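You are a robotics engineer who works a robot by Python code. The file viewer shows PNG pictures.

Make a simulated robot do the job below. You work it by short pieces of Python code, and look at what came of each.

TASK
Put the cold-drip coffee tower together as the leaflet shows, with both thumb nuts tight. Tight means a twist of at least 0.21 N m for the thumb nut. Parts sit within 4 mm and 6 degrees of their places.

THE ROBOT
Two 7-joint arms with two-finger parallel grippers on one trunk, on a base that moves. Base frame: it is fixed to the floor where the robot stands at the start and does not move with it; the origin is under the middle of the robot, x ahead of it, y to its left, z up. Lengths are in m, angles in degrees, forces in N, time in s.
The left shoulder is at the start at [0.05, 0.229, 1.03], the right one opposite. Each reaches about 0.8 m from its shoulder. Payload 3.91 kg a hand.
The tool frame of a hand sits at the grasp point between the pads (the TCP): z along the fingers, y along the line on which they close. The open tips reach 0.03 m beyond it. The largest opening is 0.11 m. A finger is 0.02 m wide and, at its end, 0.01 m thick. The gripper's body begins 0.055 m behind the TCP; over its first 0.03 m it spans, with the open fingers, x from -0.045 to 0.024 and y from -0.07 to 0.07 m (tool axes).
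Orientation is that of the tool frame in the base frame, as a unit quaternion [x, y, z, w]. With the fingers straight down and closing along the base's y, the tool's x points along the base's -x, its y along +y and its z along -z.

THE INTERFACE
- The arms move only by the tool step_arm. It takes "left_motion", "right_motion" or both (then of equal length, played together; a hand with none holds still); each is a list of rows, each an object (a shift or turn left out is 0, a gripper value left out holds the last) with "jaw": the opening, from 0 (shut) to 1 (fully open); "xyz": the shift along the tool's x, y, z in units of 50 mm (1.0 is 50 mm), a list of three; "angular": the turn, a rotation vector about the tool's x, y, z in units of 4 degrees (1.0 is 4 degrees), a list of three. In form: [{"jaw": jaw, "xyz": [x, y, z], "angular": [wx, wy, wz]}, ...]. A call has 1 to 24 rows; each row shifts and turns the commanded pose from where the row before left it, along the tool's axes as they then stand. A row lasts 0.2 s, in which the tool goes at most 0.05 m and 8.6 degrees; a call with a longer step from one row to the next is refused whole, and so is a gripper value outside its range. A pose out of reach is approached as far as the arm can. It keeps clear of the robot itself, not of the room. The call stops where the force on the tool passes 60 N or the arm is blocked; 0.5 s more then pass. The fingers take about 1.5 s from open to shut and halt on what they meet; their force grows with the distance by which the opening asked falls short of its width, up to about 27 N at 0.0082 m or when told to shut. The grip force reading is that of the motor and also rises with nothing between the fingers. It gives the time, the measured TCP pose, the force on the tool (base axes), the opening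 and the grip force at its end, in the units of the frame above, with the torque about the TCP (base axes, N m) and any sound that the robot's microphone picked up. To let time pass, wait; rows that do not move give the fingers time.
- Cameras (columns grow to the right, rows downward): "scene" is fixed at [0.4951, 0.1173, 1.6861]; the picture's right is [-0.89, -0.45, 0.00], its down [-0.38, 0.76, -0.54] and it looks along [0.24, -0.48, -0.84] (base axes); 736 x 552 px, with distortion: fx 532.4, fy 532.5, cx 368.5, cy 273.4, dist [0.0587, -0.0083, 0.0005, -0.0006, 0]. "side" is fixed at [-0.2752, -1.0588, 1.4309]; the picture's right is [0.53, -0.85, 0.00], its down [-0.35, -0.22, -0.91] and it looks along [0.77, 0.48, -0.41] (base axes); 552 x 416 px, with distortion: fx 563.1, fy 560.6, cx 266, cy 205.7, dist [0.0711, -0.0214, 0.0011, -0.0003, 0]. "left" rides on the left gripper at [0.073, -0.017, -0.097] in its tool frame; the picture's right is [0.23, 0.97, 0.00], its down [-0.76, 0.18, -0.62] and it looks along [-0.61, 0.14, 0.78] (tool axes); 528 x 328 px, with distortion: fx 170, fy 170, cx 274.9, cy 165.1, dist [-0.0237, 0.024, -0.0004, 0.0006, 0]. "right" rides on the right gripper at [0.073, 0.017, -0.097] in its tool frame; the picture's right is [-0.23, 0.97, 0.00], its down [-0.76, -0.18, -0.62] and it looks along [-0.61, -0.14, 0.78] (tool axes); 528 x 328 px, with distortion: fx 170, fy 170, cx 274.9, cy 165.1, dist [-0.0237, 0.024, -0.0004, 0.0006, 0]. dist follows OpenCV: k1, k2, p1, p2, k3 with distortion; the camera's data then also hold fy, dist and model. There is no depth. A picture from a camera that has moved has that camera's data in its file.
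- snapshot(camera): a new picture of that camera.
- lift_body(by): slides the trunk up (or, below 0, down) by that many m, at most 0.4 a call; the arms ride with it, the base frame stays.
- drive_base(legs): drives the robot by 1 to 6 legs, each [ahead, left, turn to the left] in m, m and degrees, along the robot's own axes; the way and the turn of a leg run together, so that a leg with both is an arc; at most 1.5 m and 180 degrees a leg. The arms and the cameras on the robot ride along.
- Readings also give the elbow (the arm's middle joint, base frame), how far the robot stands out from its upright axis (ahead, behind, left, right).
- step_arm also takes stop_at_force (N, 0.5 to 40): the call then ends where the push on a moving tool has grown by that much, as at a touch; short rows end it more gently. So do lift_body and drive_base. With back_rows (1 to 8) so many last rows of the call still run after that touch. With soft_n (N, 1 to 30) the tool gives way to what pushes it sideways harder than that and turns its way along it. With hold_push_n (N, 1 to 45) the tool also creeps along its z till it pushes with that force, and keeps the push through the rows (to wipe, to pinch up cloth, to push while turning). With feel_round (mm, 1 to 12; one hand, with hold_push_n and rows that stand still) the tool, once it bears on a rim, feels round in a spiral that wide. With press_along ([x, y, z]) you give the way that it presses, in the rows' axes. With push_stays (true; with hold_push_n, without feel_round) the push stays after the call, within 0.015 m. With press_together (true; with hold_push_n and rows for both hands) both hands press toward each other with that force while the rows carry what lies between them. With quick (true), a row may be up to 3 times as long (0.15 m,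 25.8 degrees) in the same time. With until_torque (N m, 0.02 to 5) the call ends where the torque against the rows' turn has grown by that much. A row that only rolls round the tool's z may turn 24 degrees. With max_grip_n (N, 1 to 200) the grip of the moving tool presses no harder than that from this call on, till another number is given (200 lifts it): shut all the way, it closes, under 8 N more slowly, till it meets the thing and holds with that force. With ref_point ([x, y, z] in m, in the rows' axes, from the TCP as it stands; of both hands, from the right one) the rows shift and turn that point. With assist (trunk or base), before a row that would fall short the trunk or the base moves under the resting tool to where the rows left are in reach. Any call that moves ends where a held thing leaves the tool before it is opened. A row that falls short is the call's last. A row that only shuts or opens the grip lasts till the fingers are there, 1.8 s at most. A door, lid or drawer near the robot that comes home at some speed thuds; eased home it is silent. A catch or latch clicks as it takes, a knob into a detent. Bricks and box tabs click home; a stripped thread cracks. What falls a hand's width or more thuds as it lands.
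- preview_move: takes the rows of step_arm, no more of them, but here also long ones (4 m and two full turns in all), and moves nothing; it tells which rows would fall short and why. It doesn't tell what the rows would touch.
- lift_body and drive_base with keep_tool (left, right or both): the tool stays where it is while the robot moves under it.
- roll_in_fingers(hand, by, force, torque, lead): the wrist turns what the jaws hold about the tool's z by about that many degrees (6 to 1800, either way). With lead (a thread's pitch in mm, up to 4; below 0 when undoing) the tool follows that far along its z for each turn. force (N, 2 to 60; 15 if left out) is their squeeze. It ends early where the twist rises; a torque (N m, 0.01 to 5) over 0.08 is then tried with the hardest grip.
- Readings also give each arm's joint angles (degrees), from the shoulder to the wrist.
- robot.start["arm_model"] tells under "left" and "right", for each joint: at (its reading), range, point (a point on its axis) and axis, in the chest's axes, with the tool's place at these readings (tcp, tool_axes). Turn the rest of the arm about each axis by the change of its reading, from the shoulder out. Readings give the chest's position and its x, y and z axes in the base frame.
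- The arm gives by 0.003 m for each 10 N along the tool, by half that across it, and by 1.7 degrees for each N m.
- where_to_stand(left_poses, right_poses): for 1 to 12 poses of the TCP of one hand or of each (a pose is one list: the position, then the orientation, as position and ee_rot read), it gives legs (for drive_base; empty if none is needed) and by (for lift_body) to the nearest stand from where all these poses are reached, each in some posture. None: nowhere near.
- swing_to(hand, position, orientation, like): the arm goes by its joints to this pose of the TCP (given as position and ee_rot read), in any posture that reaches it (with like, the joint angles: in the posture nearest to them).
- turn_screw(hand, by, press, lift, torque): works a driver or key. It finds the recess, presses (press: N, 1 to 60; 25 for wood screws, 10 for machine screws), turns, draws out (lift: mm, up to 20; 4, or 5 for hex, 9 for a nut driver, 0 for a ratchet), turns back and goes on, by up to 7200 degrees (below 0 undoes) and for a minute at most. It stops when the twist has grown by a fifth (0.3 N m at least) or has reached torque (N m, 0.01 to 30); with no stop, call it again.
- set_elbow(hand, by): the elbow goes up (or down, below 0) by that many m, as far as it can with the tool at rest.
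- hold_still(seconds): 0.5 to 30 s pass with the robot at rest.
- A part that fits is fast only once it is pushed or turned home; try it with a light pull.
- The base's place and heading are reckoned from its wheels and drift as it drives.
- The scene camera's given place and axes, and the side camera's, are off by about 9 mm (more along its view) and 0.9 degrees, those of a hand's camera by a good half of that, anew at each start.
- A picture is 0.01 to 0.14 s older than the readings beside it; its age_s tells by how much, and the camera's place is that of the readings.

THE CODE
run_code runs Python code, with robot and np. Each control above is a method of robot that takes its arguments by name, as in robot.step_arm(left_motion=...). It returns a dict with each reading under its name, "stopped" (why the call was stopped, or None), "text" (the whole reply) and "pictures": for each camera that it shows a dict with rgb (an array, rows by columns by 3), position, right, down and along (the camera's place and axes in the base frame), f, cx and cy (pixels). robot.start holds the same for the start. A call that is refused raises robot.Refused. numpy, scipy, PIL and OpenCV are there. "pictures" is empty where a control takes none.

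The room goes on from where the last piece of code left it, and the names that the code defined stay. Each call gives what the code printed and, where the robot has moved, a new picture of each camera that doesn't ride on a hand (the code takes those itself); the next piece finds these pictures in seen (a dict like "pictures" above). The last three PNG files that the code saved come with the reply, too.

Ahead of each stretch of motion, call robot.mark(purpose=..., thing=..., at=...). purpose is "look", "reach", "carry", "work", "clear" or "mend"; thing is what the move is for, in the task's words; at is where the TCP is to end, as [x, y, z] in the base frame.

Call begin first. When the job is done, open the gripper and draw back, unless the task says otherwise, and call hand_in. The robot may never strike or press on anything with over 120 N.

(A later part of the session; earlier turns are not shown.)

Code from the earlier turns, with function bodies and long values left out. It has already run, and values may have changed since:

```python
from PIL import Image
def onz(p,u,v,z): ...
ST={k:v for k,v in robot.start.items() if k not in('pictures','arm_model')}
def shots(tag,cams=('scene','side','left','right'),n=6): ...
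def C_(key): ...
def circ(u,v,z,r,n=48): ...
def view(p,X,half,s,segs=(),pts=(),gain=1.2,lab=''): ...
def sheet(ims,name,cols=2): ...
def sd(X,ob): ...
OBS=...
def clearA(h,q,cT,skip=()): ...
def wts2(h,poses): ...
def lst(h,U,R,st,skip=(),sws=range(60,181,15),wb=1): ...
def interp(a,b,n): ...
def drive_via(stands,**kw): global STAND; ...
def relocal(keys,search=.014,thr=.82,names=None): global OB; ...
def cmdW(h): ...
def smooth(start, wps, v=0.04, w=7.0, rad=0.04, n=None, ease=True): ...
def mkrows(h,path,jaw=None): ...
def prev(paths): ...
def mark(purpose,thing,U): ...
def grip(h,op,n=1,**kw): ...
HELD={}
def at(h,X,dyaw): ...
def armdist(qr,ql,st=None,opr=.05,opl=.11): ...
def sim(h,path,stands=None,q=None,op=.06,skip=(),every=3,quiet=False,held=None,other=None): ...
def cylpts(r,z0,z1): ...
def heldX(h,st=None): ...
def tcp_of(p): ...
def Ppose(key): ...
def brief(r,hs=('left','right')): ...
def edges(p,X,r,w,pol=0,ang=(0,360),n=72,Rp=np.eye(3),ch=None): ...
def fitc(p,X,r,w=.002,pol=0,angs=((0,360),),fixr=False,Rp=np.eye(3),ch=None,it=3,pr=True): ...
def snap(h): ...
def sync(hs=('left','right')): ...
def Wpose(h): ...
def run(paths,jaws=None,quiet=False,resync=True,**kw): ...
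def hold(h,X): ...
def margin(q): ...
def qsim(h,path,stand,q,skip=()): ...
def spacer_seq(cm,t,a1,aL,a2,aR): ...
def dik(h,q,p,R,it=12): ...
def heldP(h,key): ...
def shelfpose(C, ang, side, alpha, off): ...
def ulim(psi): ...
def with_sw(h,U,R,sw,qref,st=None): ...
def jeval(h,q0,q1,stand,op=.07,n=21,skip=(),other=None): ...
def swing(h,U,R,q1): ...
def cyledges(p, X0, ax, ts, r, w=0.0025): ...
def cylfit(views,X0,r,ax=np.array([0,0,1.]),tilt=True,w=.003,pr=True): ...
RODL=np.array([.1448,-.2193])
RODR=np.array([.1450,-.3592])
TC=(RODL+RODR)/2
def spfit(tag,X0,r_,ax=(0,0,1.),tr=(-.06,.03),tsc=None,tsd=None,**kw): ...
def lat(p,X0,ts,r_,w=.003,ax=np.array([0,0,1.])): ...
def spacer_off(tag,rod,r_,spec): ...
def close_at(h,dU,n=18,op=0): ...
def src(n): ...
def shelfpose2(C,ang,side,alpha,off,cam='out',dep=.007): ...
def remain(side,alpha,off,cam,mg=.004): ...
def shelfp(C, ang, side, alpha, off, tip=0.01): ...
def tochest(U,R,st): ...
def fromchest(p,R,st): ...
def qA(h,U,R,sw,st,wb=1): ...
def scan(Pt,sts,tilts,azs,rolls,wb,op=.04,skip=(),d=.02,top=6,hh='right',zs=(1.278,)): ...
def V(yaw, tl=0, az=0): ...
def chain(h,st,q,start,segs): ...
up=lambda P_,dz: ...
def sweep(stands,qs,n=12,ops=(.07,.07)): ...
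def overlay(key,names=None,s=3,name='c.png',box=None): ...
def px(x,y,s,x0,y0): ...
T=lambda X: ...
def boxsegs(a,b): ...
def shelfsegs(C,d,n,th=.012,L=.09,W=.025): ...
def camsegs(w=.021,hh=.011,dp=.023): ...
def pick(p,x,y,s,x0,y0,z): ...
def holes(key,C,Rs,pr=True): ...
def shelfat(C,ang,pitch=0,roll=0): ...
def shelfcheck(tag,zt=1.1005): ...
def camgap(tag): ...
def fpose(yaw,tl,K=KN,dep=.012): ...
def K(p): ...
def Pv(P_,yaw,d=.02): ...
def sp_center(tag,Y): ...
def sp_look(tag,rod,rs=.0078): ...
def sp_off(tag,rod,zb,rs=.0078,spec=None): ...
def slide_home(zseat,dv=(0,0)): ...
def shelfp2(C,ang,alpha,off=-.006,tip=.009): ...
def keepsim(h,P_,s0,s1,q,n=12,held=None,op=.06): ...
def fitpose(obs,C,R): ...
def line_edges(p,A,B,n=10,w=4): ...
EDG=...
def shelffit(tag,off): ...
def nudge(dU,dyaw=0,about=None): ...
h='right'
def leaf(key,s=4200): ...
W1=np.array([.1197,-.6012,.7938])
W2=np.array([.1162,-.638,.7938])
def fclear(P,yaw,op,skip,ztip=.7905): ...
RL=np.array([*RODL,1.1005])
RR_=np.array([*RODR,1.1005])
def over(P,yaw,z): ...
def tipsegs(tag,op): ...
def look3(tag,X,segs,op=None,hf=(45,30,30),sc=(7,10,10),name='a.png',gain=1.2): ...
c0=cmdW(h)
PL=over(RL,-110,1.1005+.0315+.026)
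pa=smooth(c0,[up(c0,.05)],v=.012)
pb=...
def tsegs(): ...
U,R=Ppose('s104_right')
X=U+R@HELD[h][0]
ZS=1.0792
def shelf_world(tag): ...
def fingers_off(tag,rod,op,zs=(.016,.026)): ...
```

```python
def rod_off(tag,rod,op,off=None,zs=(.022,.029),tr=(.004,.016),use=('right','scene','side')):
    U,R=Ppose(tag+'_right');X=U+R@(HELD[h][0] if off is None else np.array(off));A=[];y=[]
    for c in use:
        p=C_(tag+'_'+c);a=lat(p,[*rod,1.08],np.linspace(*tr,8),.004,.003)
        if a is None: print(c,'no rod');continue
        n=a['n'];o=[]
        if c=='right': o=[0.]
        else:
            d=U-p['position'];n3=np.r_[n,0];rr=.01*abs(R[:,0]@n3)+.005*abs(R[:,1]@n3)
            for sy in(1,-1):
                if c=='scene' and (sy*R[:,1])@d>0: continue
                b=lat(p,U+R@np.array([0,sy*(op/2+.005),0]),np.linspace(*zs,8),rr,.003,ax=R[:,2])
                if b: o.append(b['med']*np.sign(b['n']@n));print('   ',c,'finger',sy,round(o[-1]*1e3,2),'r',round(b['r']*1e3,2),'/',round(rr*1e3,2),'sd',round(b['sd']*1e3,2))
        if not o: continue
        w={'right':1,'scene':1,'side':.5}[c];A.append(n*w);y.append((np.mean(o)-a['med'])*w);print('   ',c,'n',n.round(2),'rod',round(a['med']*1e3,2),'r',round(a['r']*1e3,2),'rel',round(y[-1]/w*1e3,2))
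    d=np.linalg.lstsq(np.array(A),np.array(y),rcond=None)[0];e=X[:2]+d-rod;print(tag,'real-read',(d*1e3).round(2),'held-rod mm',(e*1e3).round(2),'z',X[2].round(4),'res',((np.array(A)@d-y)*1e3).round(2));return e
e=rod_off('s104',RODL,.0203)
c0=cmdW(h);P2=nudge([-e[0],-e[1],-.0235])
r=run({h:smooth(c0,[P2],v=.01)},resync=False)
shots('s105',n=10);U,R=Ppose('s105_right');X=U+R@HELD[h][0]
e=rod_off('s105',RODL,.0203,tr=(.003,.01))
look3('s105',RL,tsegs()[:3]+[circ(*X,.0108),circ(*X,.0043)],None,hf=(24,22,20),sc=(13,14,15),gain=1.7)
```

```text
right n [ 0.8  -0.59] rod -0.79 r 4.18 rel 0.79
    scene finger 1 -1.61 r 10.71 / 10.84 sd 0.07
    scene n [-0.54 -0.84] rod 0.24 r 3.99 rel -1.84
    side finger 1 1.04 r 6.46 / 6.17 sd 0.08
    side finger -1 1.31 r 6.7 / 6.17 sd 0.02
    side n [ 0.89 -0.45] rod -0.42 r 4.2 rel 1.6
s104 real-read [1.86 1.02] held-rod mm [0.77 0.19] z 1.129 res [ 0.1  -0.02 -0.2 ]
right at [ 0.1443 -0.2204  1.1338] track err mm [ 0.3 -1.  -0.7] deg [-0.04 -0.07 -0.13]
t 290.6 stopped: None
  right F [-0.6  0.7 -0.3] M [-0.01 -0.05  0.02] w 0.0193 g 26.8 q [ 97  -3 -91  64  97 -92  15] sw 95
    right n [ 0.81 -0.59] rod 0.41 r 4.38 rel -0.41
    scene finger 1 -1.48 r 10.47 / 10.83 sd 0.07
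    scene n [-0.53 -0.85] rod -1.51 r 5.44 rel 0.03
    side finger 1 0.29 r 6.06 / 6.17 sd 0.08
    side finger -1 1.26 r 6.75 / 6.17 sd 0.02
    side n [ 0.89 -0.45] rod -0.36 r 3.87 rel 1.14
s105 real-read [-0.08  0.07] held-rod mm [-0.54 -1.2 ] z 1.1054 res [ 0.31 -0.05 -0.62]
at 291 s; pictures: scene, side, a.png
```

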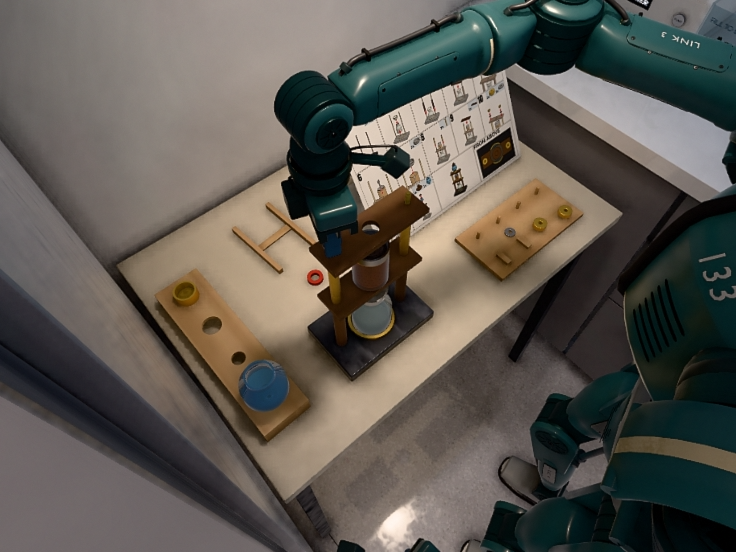

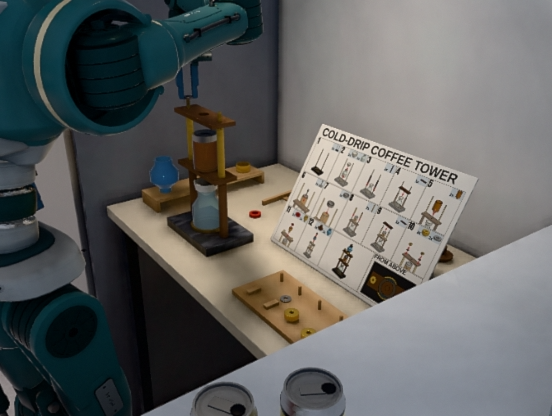

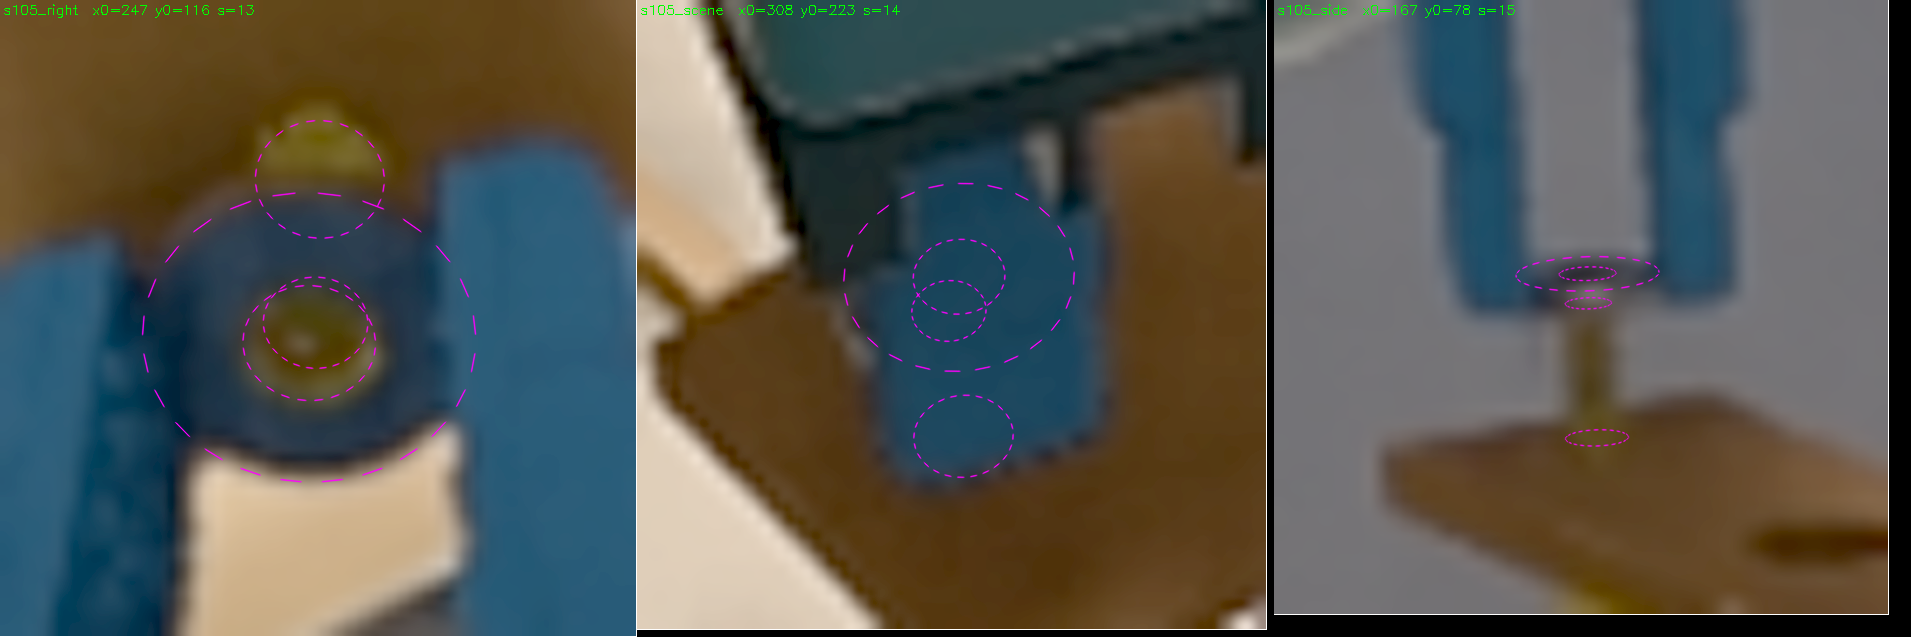

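```python
ims=[view(C_('s105_right'),X,15,28,[],gain=2.0),view(C_('s104_right'),Ppose('s104_right')[0]+Ppose('s104_right')[1]@HELD[h][0],15,28,[],gain=2.0),view(C_('s105_side'),RL,12,34,[],gain=2),view(C_('s104_side'),RL+[0,0,.01],12,34,[],gain=2)]
sheet(ims,'a.png',2)
```

```text
at 291 s; pictures: a.png
```

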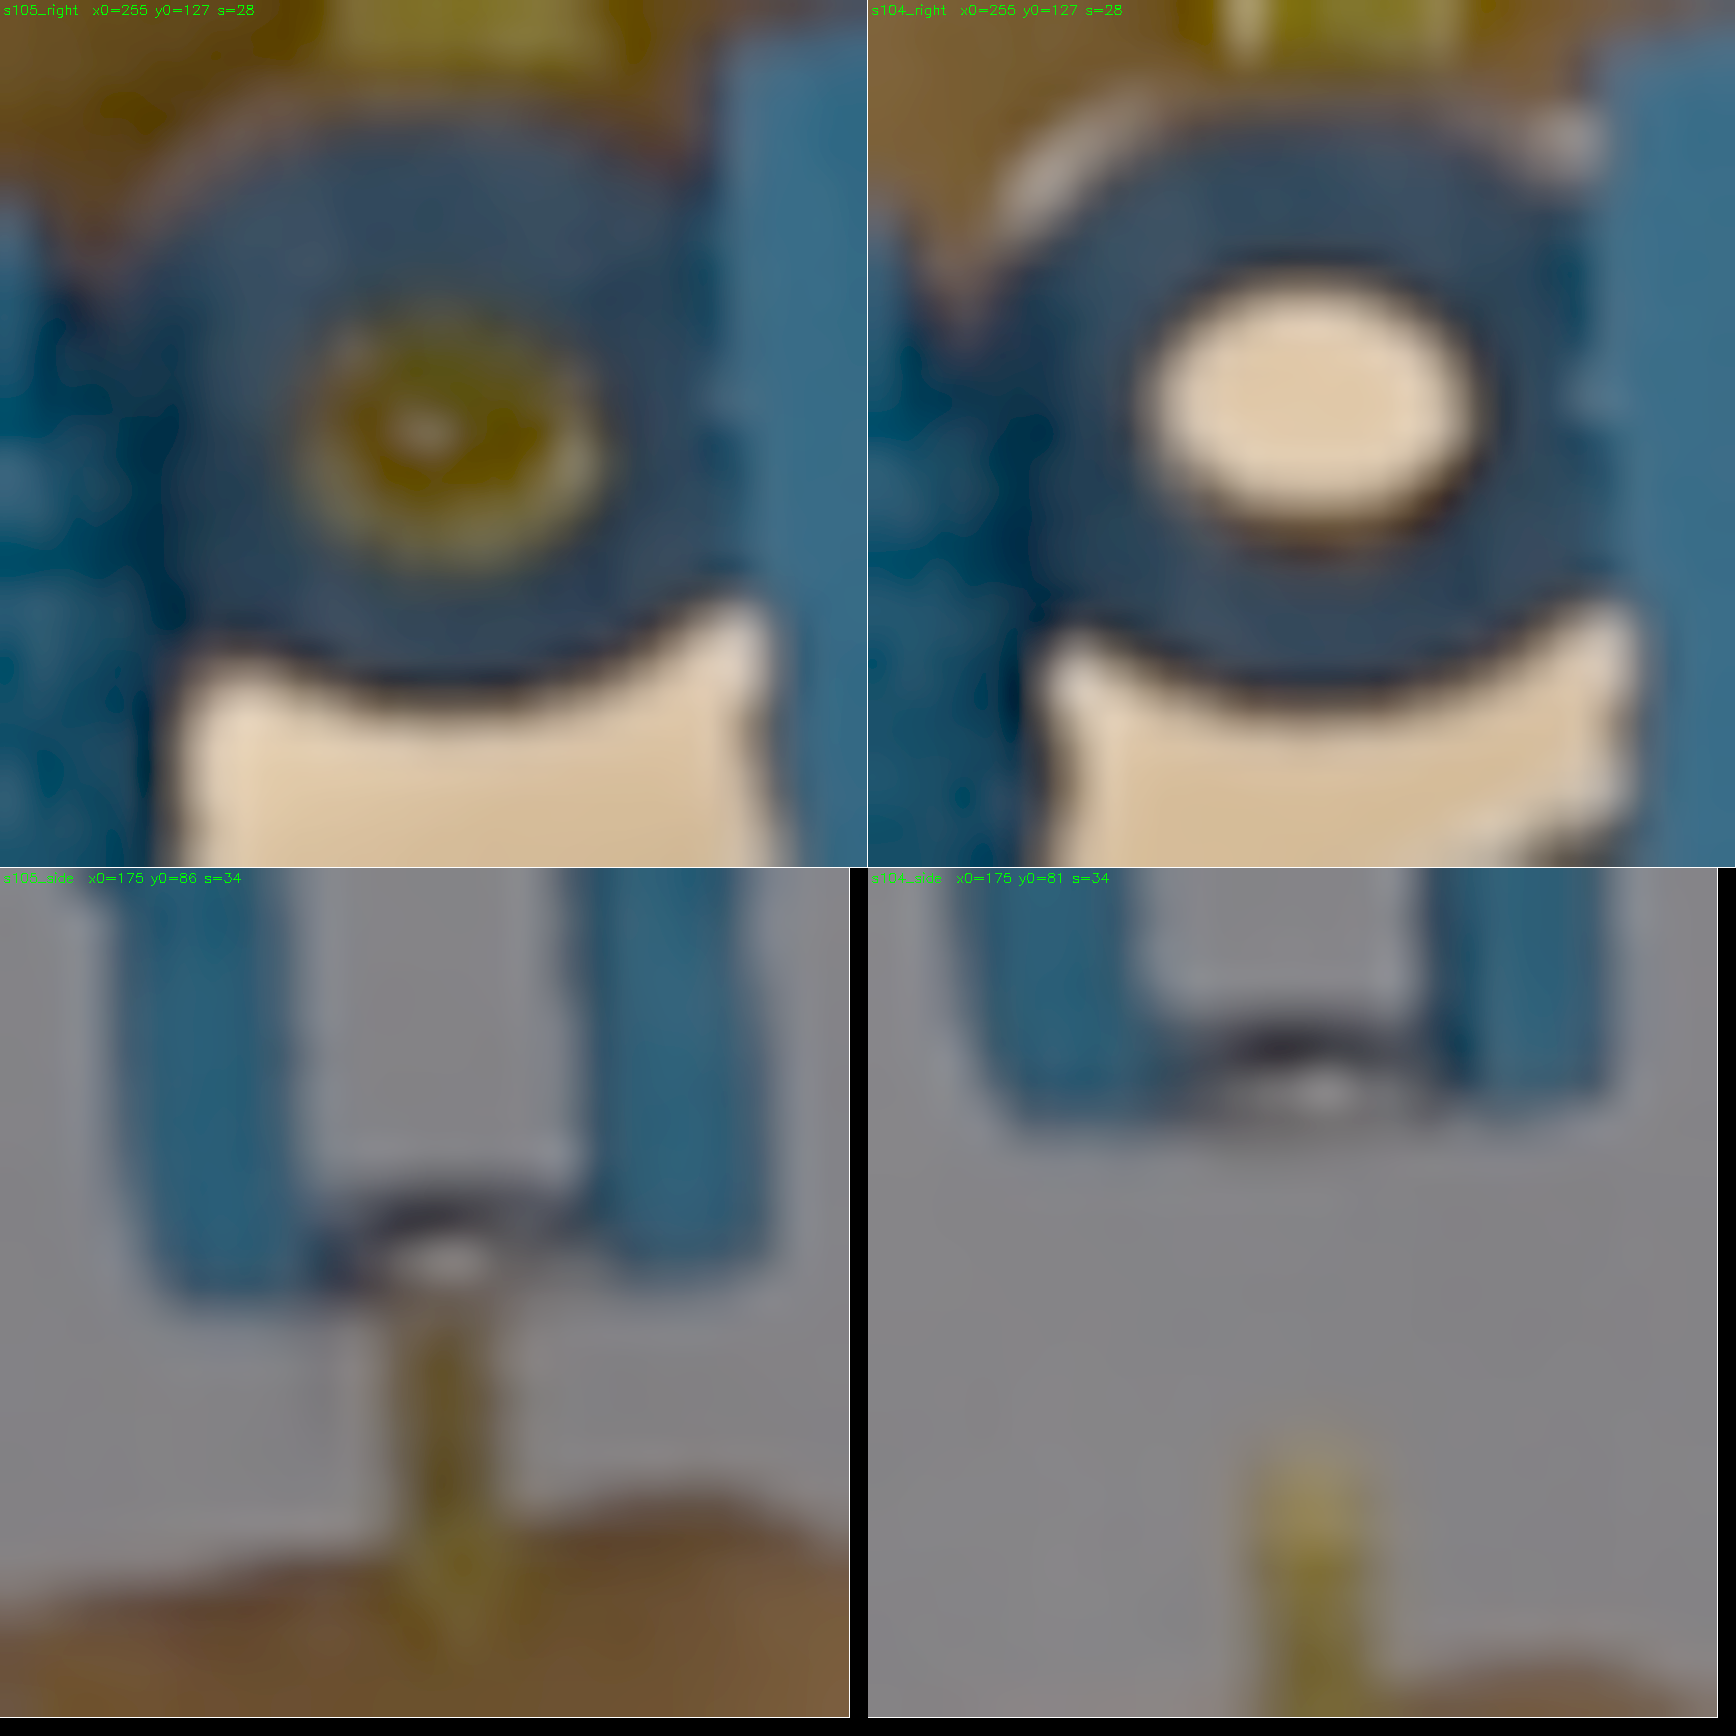

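```python
p_,R_=cmdW(h)
zs=[.0015,.003,.005,.008,.012,.016,.019,.021,.0225,.024,.0255]
r=run({h:[(p_-[0,0,z],R_) for z in zs]},stop_at_force=3.5,resync=False)
shots('s106',n=8);U,R=Ppose('s106_right');X=U+R@HELD[h][0];print(X)
look3('s106',RL-[0,0,.01],tsegs()[:3]+[circ(*X,.0108),circ(*X,.0043)],None,hf=(24,22,20),sc=(13,14,15),gain=1.7)
```

```text
right at [ 0.1435 -0.2187  1.1126] track err mm [-0.6  0.7  3.6] deg [-0.07 -0.02 -0.21]
t 293.2 stopped: stopped in row 11 (right hand): the force on the tool changed by as much as was asked; the commanded pose now lies on the row's line, as far along as the tool got
  right F [-0.6 -0.2 -0.2] M [ 0.   -0.03 -0.03] w 0.0193 g 26.7 q [ 96  -3 -93  64  96 -89  15] sw 96
  > stopped in row 11 (right hand): the force on the tool changed by as much as was asked; the commanded pose now lies on the row's line, as far along as the tool got
[ 0.1434 -0.2189  1.0842]
at 293 s; pictures: scene, side, a.png
```

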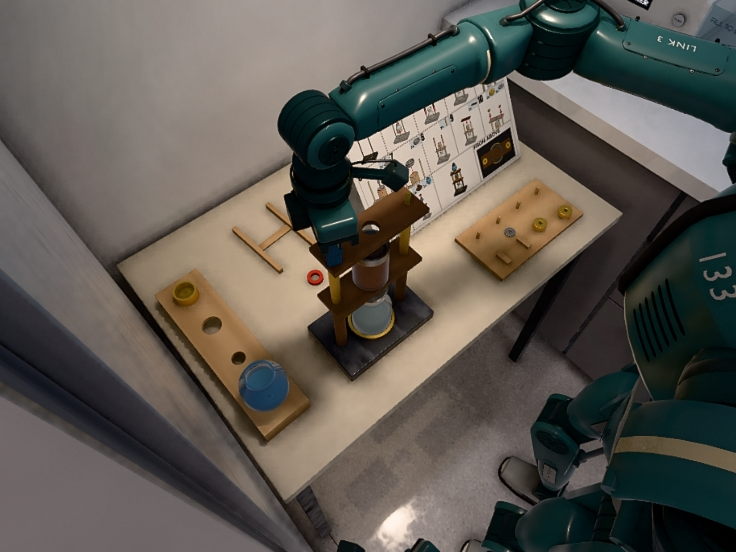

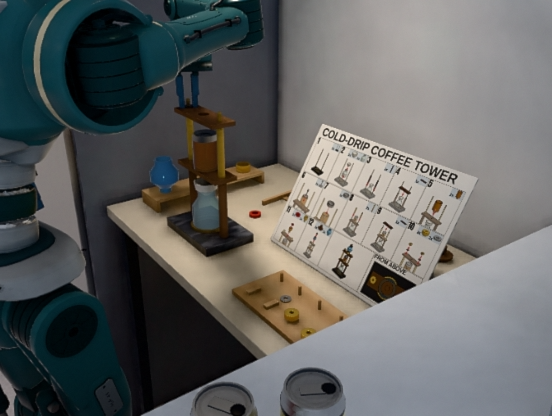

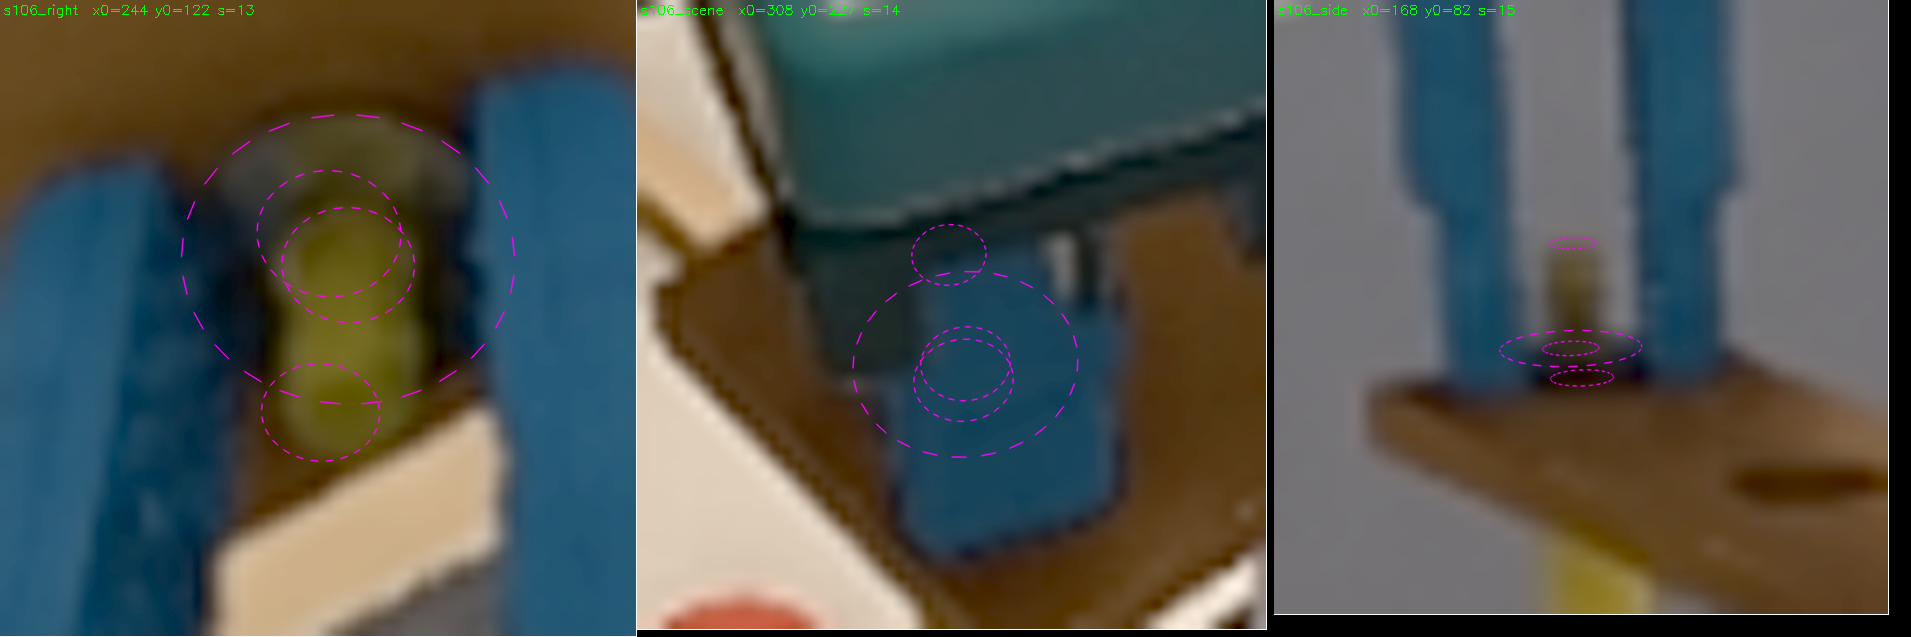

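```python
del OBS['w1']
c0=cmdW(h)
mark('clear','washer',c0[0]+[0,0,.05])
grip(h,.031)
pa=smooth(c0,[up(c0,.068),(np.array([.13,-.42,1.17]),V(-125)),(np.array([.12,-.55,1.11]),V(-140)),over(W2,-155,.95),over(W2,-155,.845)],v=.04,rad=.035)
sim(h,pa,op=.031,every=3)
mark('reach','washer',[*W2[:2],.822])
r=run({h:pa},resync=False)
shots('s107')
p=C_('s107_right');a,ra=fitc(p,W2,.0108,.0025);a2,_=fitc(p,a,.0043,.001);U,R=Ppose('s107_right');print('washer - tip point',((a-(U+R[:,2]*.0284))*1e3).round(2),'cmd',cmdW(h)[0])
look3('s107',W2+[0,0,.01],[circ(*W2,.0108),circ(*W2,.0043)],.031)
```

```text
t 293.8 stopped: None
  right F [ 0.4 -0.3  0.2] M [-0.04  0.01 -0.01] w 0.0316 g 0.1 q [ 96  -3 -93  64  96 -89  15] sw 96
   2 [ 0.141 -0.26   1.178] [102   5 -89  74 101 -95  20] sw 96 err 0.0 (0.143, 'self') (0.055, 'rodL')  0.336
   5 [ 0.133 -0.376  1.172] [102  27 -89  99 102 -94  32] sw 94 err 0.0 (0.183, 'shU') (0.045, 'rodR')  0.338
   8 [ 0.125 -0.487  1.139] [100  48 -92 117  99 -92  39] sw 93 err 0.0 (0.18, 'shU') (0.091, 'shU')  0.338
   11 [ 0.119 -0.574  1.067] [ 93  66 -98 126  88 -85  42] sw 93 err 0.0 (0.19, 'self') (0.144, 'shU')  0.338
   14 [ 0.117 -0.629  0.965] [  82   73 -106  123   74  -71   44] sw 100 err 0.0 (0.197, 'appl') (0.123, 'pg1')  0.338
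   17 [ 0.116 -0.638  0.859] [  70   66 -112  111   65  -57   47] sw 109 err 0.0 (0.155, 'bk2') (0.023, 'pg1')  0.338
   18 [ 0.116 -0.638  0.845] [  69   65 -113  109   64  -55   47] sw 110 err 0.0 (0.141, 'bk2') (0.017, 'pg1')  0.338
  worst arm (0.126, 'self') hand (0.012, 'rodL') held (9, '') arms 0.301 err 0.0 end [  69   65 -113  109   64  -55   47] sw 110
right at [ 0.1175 -0.6407  0.8451] track err mm [ 1.3 -2.7  0.1] deg [-0.11  0.07  0.28]
t 298.1 stopped: None
  right F [ 0.3 -0.6  0.4] M [ 0.02 -0.01 -0.01] w 0.0316 g 0.1 q [  69   65 -112  109   64  -55   47] sw 110
   fit s107 right [ 0.1164 -0.6401  0.7938] r 0.0108 mad mm 0.09 72
   fit s107 right [ 0.1164 -0.6401  0.7938] r 0.0043 mad mm 0.07 72
washer - tip point [ -1.04   0.64 -22.88] cmd [ 0.1162 -0.638   0.845 ]
at 298 s; pictures: scene, side, a.png
```

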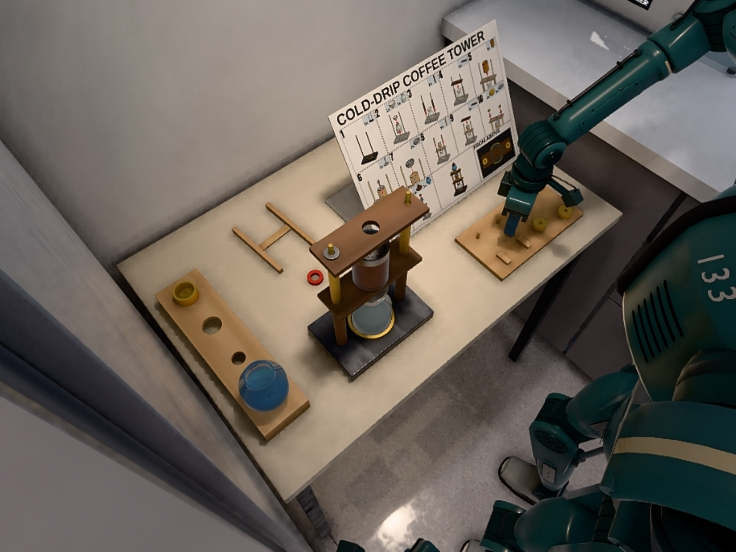

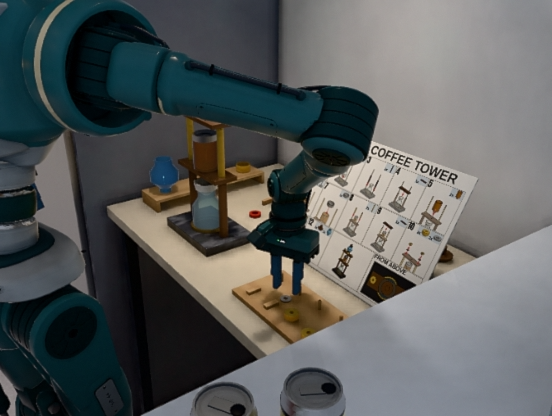

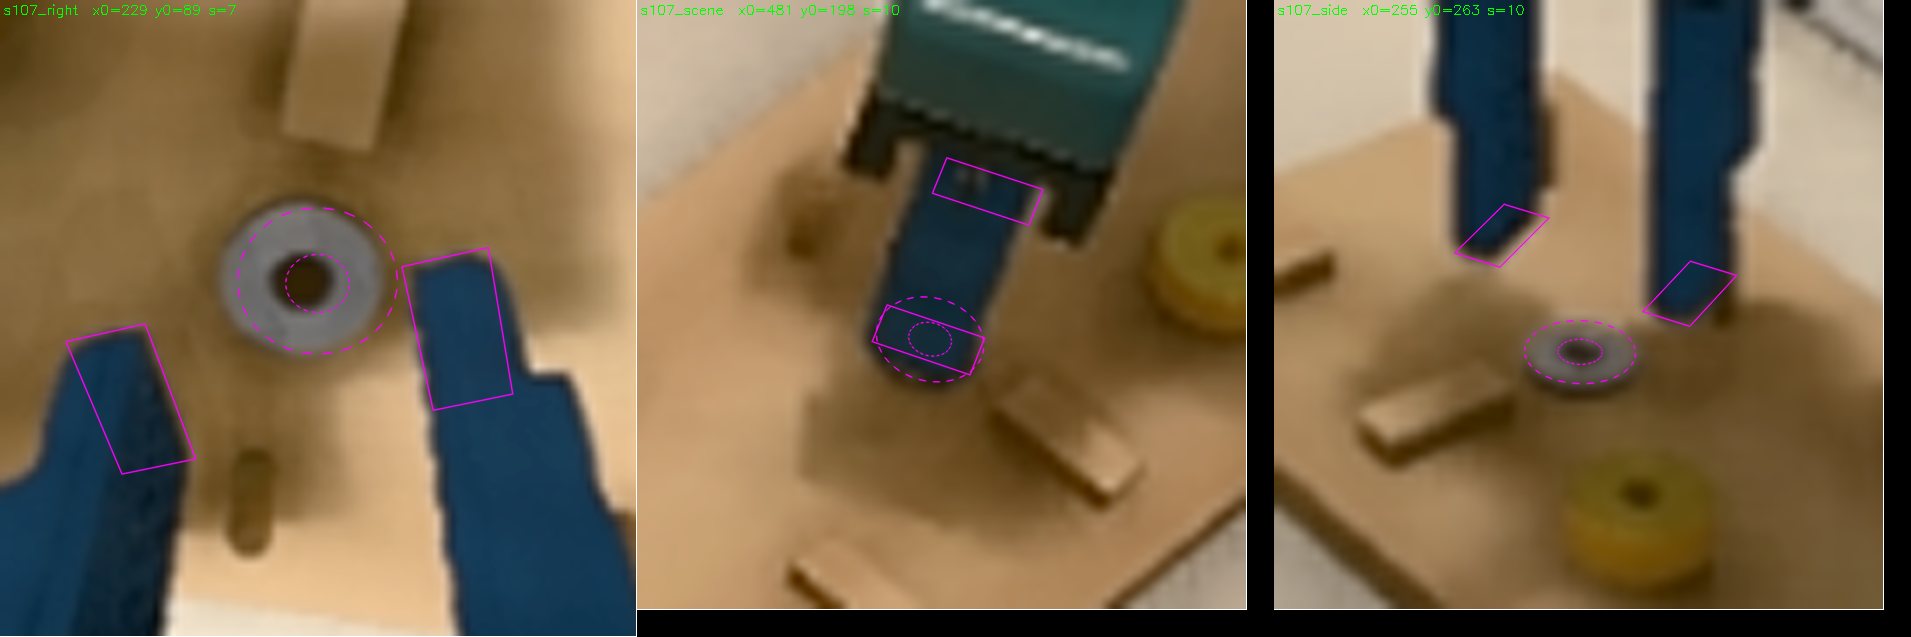

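```python
c0=cmdW(h);T_=c0[0]+[-.001,.0006,0]
g_=lambda z:(np.array([T_[0],T_[1],z]),c0[1])
r=run({h:[g_(z) for z in(.841,.836,.831,.827,.8245,.8228,.8213,.82,.8187,.8174)]},stop_at_force=3,resync=False)
shots('s108',('right',),n=4)
p=C_('s108_right');a,ra=fitc(p,W2,.0108,.0025);U,R=Ppose('s108_right');o=R.T@(a-U);print('washer in tool',(o*1e3).round(2))
if r['stopped'] and abs(o[0])<.002 and abs(o[1])<.002 and U[2]<.8235:
    r=close_at(h,np.array([0,0,0.]),n=200)
shots('s109')
p=C_('s109_right');a2,_=fitc(p,a,.0043,.0015);U,R=Ppose('s109_right');print('washer in tool',(R.T@(a2-U)*1e3).round(2),U)
look3('s109',W2,[circ(*a2,.0108),circ(*a2,.0043)],ST['right_gripper_width'],hf=(40,25,25),sc=(8,12,12))
```

```text
right at [ 0.1168 -0.6391  0.8227] track err mm [ 1.6 -1.7  5.3] deg [-0.03  0.06  0.17]
t 300.4 stopped: stopped in row 9 (right hand): the force on the tool changed by as much as was asked; the commanded pose now lies on the row's line, as far along as the tool got
  right F [-0.7  0.4  0.8] M [0.02 0.02 0.02] w 0.0316 g 0.1 q [  66   63 -113  106   62  -52   48] sw 112
  > stopped in row 9 (right hand): the force on the tool changed by as much as was asked; the commanded pose now lies on the row's line, as far along as the tool got
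   fit s108 right [ 0.118  -0.6396  0.7938] r 0.0109 mad mm 0.08 72
washer in tool [-0.93 -0.98 28.91]
t 301.1 stopped: None
  right F [-0.1 -0.   0.6] M [ 0.03  0.01 -0.01] w 0.0195 g 27.3 q [  66   62 -113  106   62  -53   48] sw 111
   fit s109 right [ 0.1164 -0.6382  0.7938] r 0.0042 mad mm 0.12 72
washer in tool [-0.43  0.14 28.07] [ 0.116  -0.6385  0.8219]
at 301 s; pictures: scene, side, a.png
```

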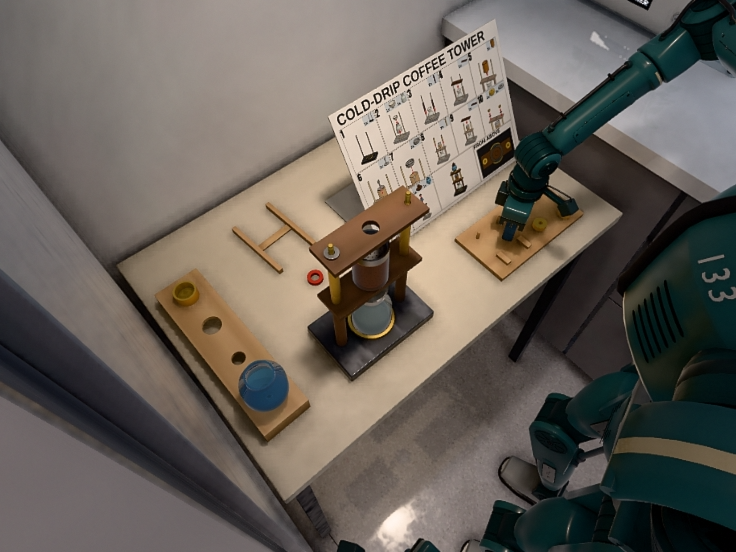

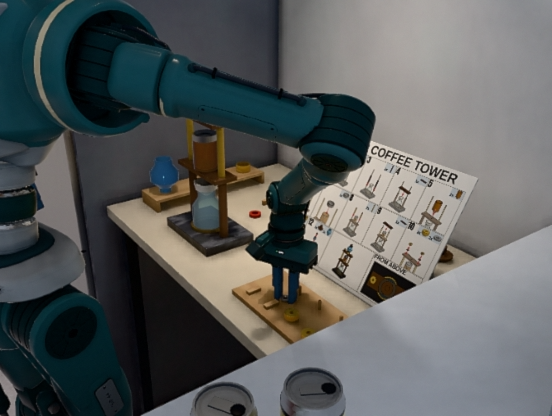

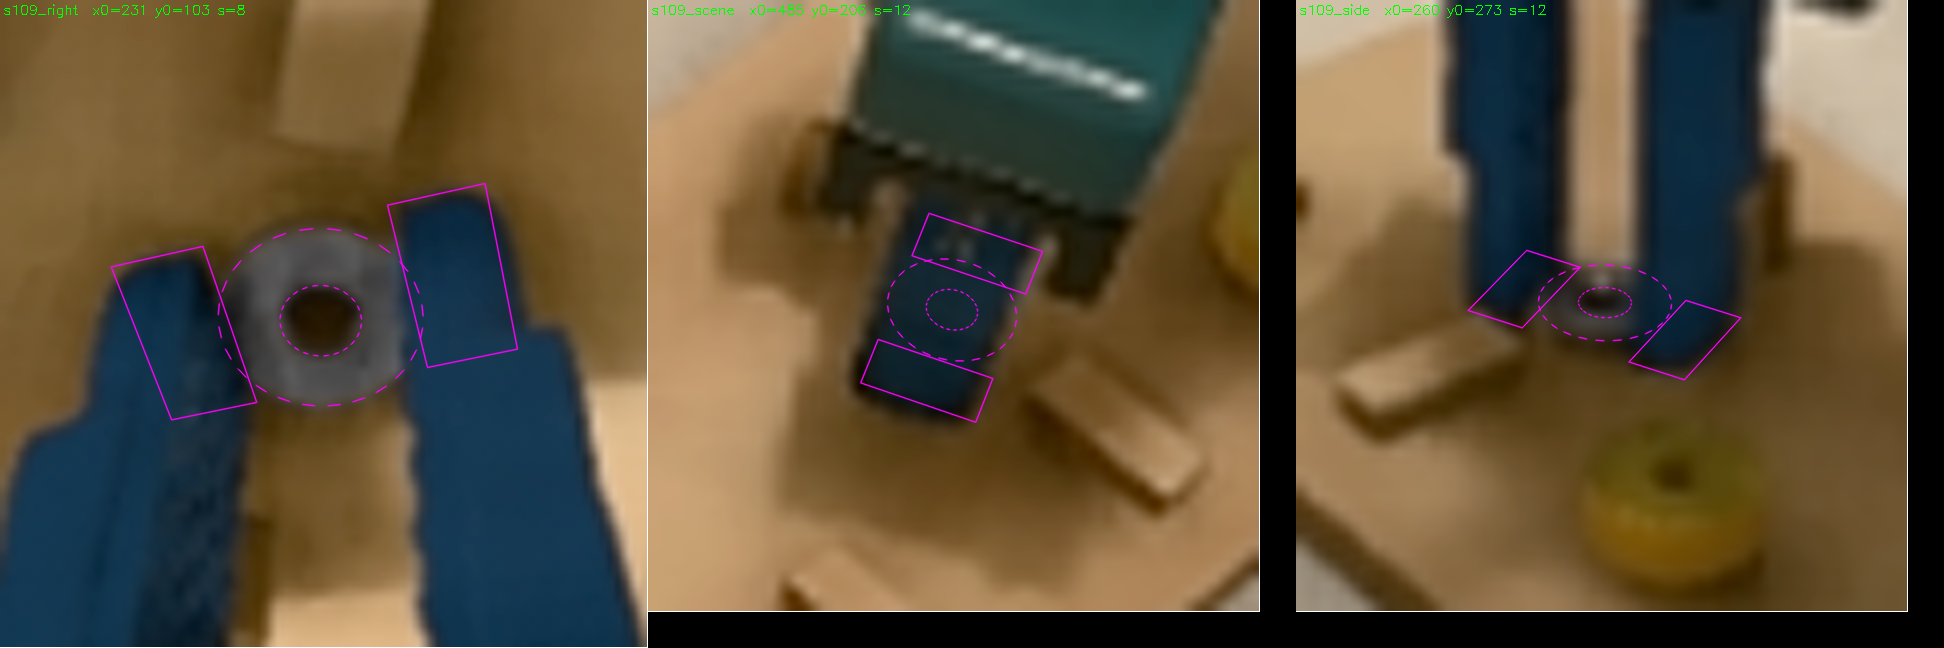

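```python
HELD[h]=(np.array([-.0003,0,.0282]),Wpose(h)[1]);del OBS['w2']
c0=cmdW(h);PR=over(RR_,-118,1.1005+.0306+.026)
pa=smooth(c0,[up(c0,.05)],v=.012)
pb=smooth(pa[-1],[over(W2,-155,.98),(np.array([.122,-.55,1.14]),V(-135)),(np.array([.138,-.41,1.178]),V(-121)),up(PR,.012),PR],v=.035,rad=.035)
sim(h,pb,op=.021,every=4)
mark('carry','washer',PR[0]-[0,0,.045])
r=run({h:pa[:-1]+pb},resync=False)
shots('s110',n=10)
U,R=Ppose('s110_right');X=U+R@HELD[h][0]
e=rod_off('s110',RODR,.0205)
look3('s110',RR_+[0,0,.012],tsegs()+[circ(*X,.0108),circ(*X,.0043)],ST['right_gripper_width'],hf=(30,25,25),sc=(10,12,12),gain=1.5)
```

```text
3 [ 0.117 -0.631  0.991] [  85   75 -104  125   78  -75   43] sw 98 err 0.0 (0.192, 'appl') (0.149, 'pg1')  0.338
   7 [ 0.121 -0.567  1.109] [ 98  64 -94 125  94 -91  37] sw 91 err 0.0 (0.19, 'self') (0.157, 'shU')  0.338
   11 [ 0.133 -0.452  1.167] [102  41 -90 110 102 -95  33] sw 93 err 0.0 (0.19, 'shU') (0.08, 'shU')  0.338
   15 [ 0.145 -0.359  1.157] [100  24 -90  95 100 -93  27] sw 94 err 0.0 (0.168, 'shU') (0.028, 'rodR')  0.338
  worst arm (0.168, 'shU') hand (0.028, 'rodR') held (9, '') arms 0.338 err 0.0 end [100  24 -90  95 100 -93  27] sw 94
right at [ 0.1437 -0.3595  1.1579] track err mm [-1.3 -0.3  0.8] deg [ 0.05 -0.12 -0.37]
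t 305.8 stopped: None
  right F [-0.  -0.7  0. ] M [ 0.01  0.01 -0.03] w 0.0195 g 27.3 q [101  24 -90  95 100 -93  27] sw 94
    right n [ 0.72 -0.69] rod -1.32 r 4.22 rel 1.32
    scene finger 1 -1.2 r 12.62 / 11.05 sd 0.07
    scene n [-0.72 -0.69] rod -0.24 r 4.09 rel -0.97
    side finger 1 2.11 r 6.1 / 5.32 sd 0.02
    side finger -1 2.75 r 6.15 / 5.32 sd 0.01
    side n [ 0.86 -0.5 ] rod 0.9 r 3.92 rel 1.53
s110 real-read [ 1.59 -0.26] held-rod mm [ 0.47 -0.28] z 1.1297 res [ 0.01 -0.   -0.01]
at 306 s; pictures: scene, side, a.png
```

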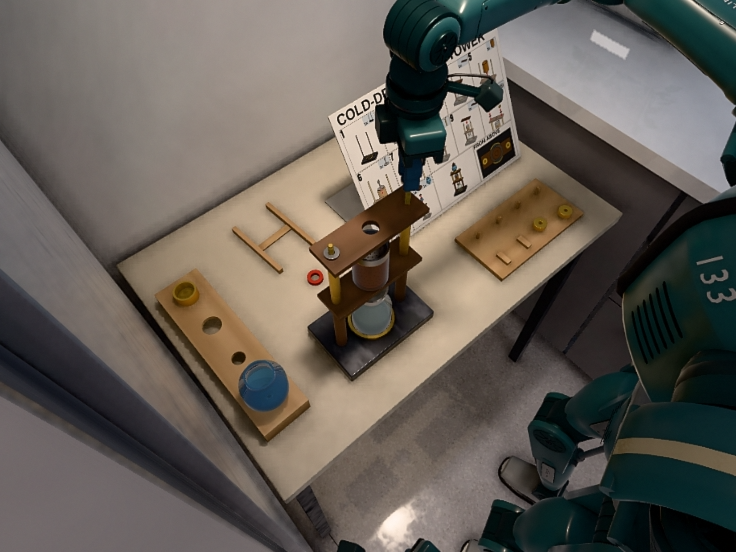

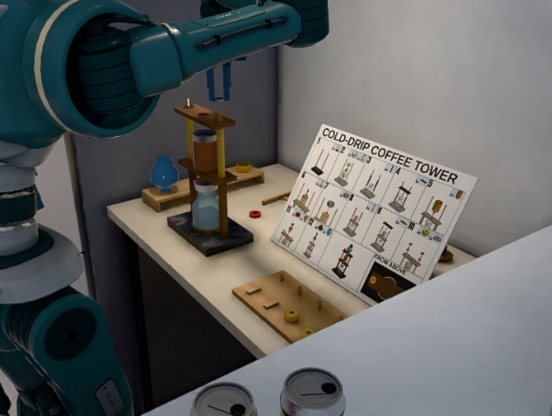

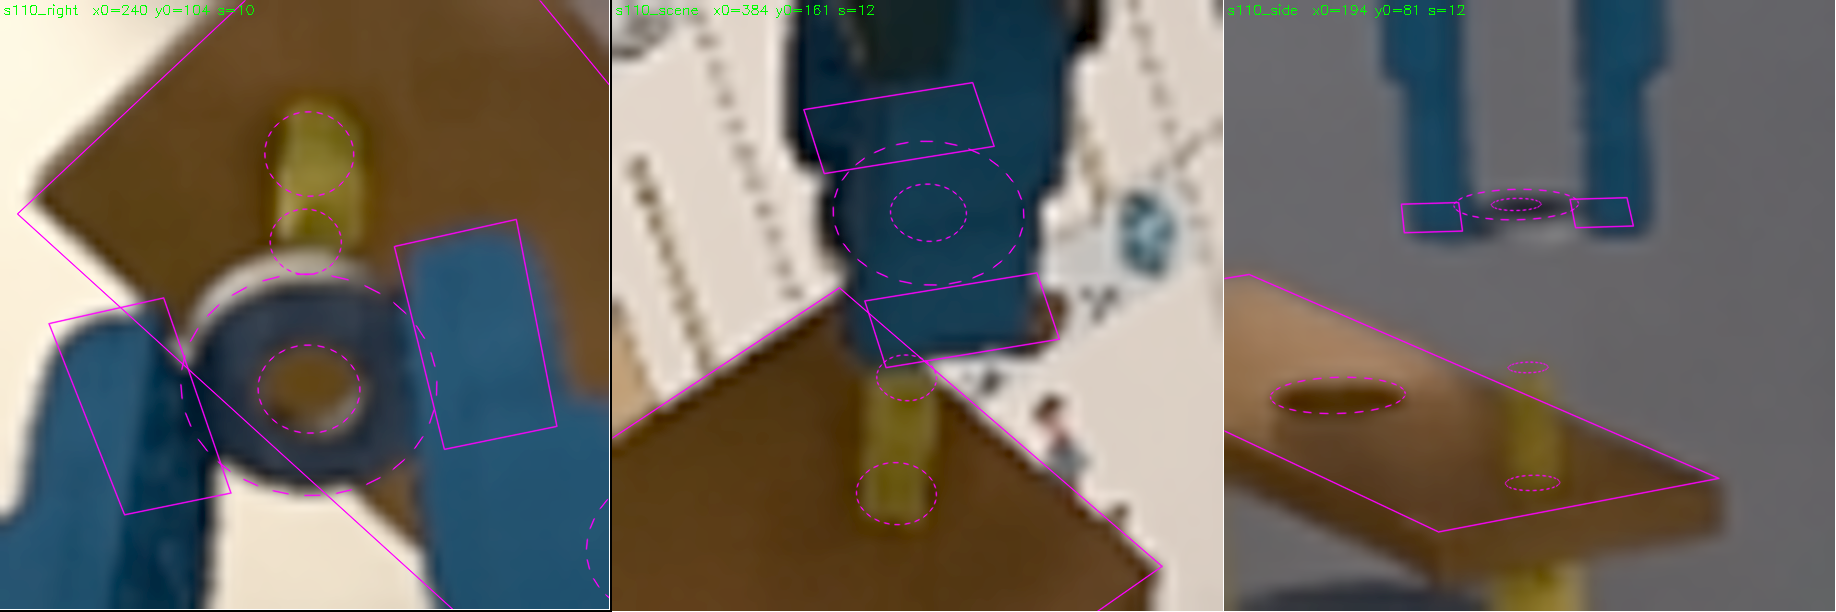

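```python
c0=cmdW(h);P2=nudge([-.0009,-.0002,-.0225])
r=run({h:smooth(c0,[P2],v=.01)},resync=False)
shots('s111',n=10);U,R=Ppose('s111_right');X=U+R@HELD[h][0];print((X[:2]-RODR)*1e3,X[2])
sheet([view(C_('s111_right'),X,18,22,[],gain=2.0),view(C_('s110_right'),Ppose('s110_right')[0]+Ppose('s110_right')[1]@HELD[h][0],18,22,[],gain=2.0),view(C_('s111_side'),RR_,14,28,[circ(*RODR,1.1005,.003),circ(*X,.0108)],gain=2),view(C_('s111_scene'),RR_,18,22,[circ(*RODR,1.1005,.003),circ(*X,.0108)]+tipsegs('s111',.0205),gain=1.6)],'a.png',2)
```

```text
right at [ 0.145  -0.3598  1.1347] track err mm [ 0.9 -0.4  0.1] deg [ 0.05 -0.07 -0.3 ]
t 306.8 stopped: None
  right F [ 0.  -0.1 -0.3] M [0.02 0.01 0.  ] w 0.0195 g 27.4 q [ 98  24 -91  96  98 -91  28] sw 94
[ 0.1571 -0.3161] 1.1065087396211832
at 307 s; pictures: scene, side, a.png
```

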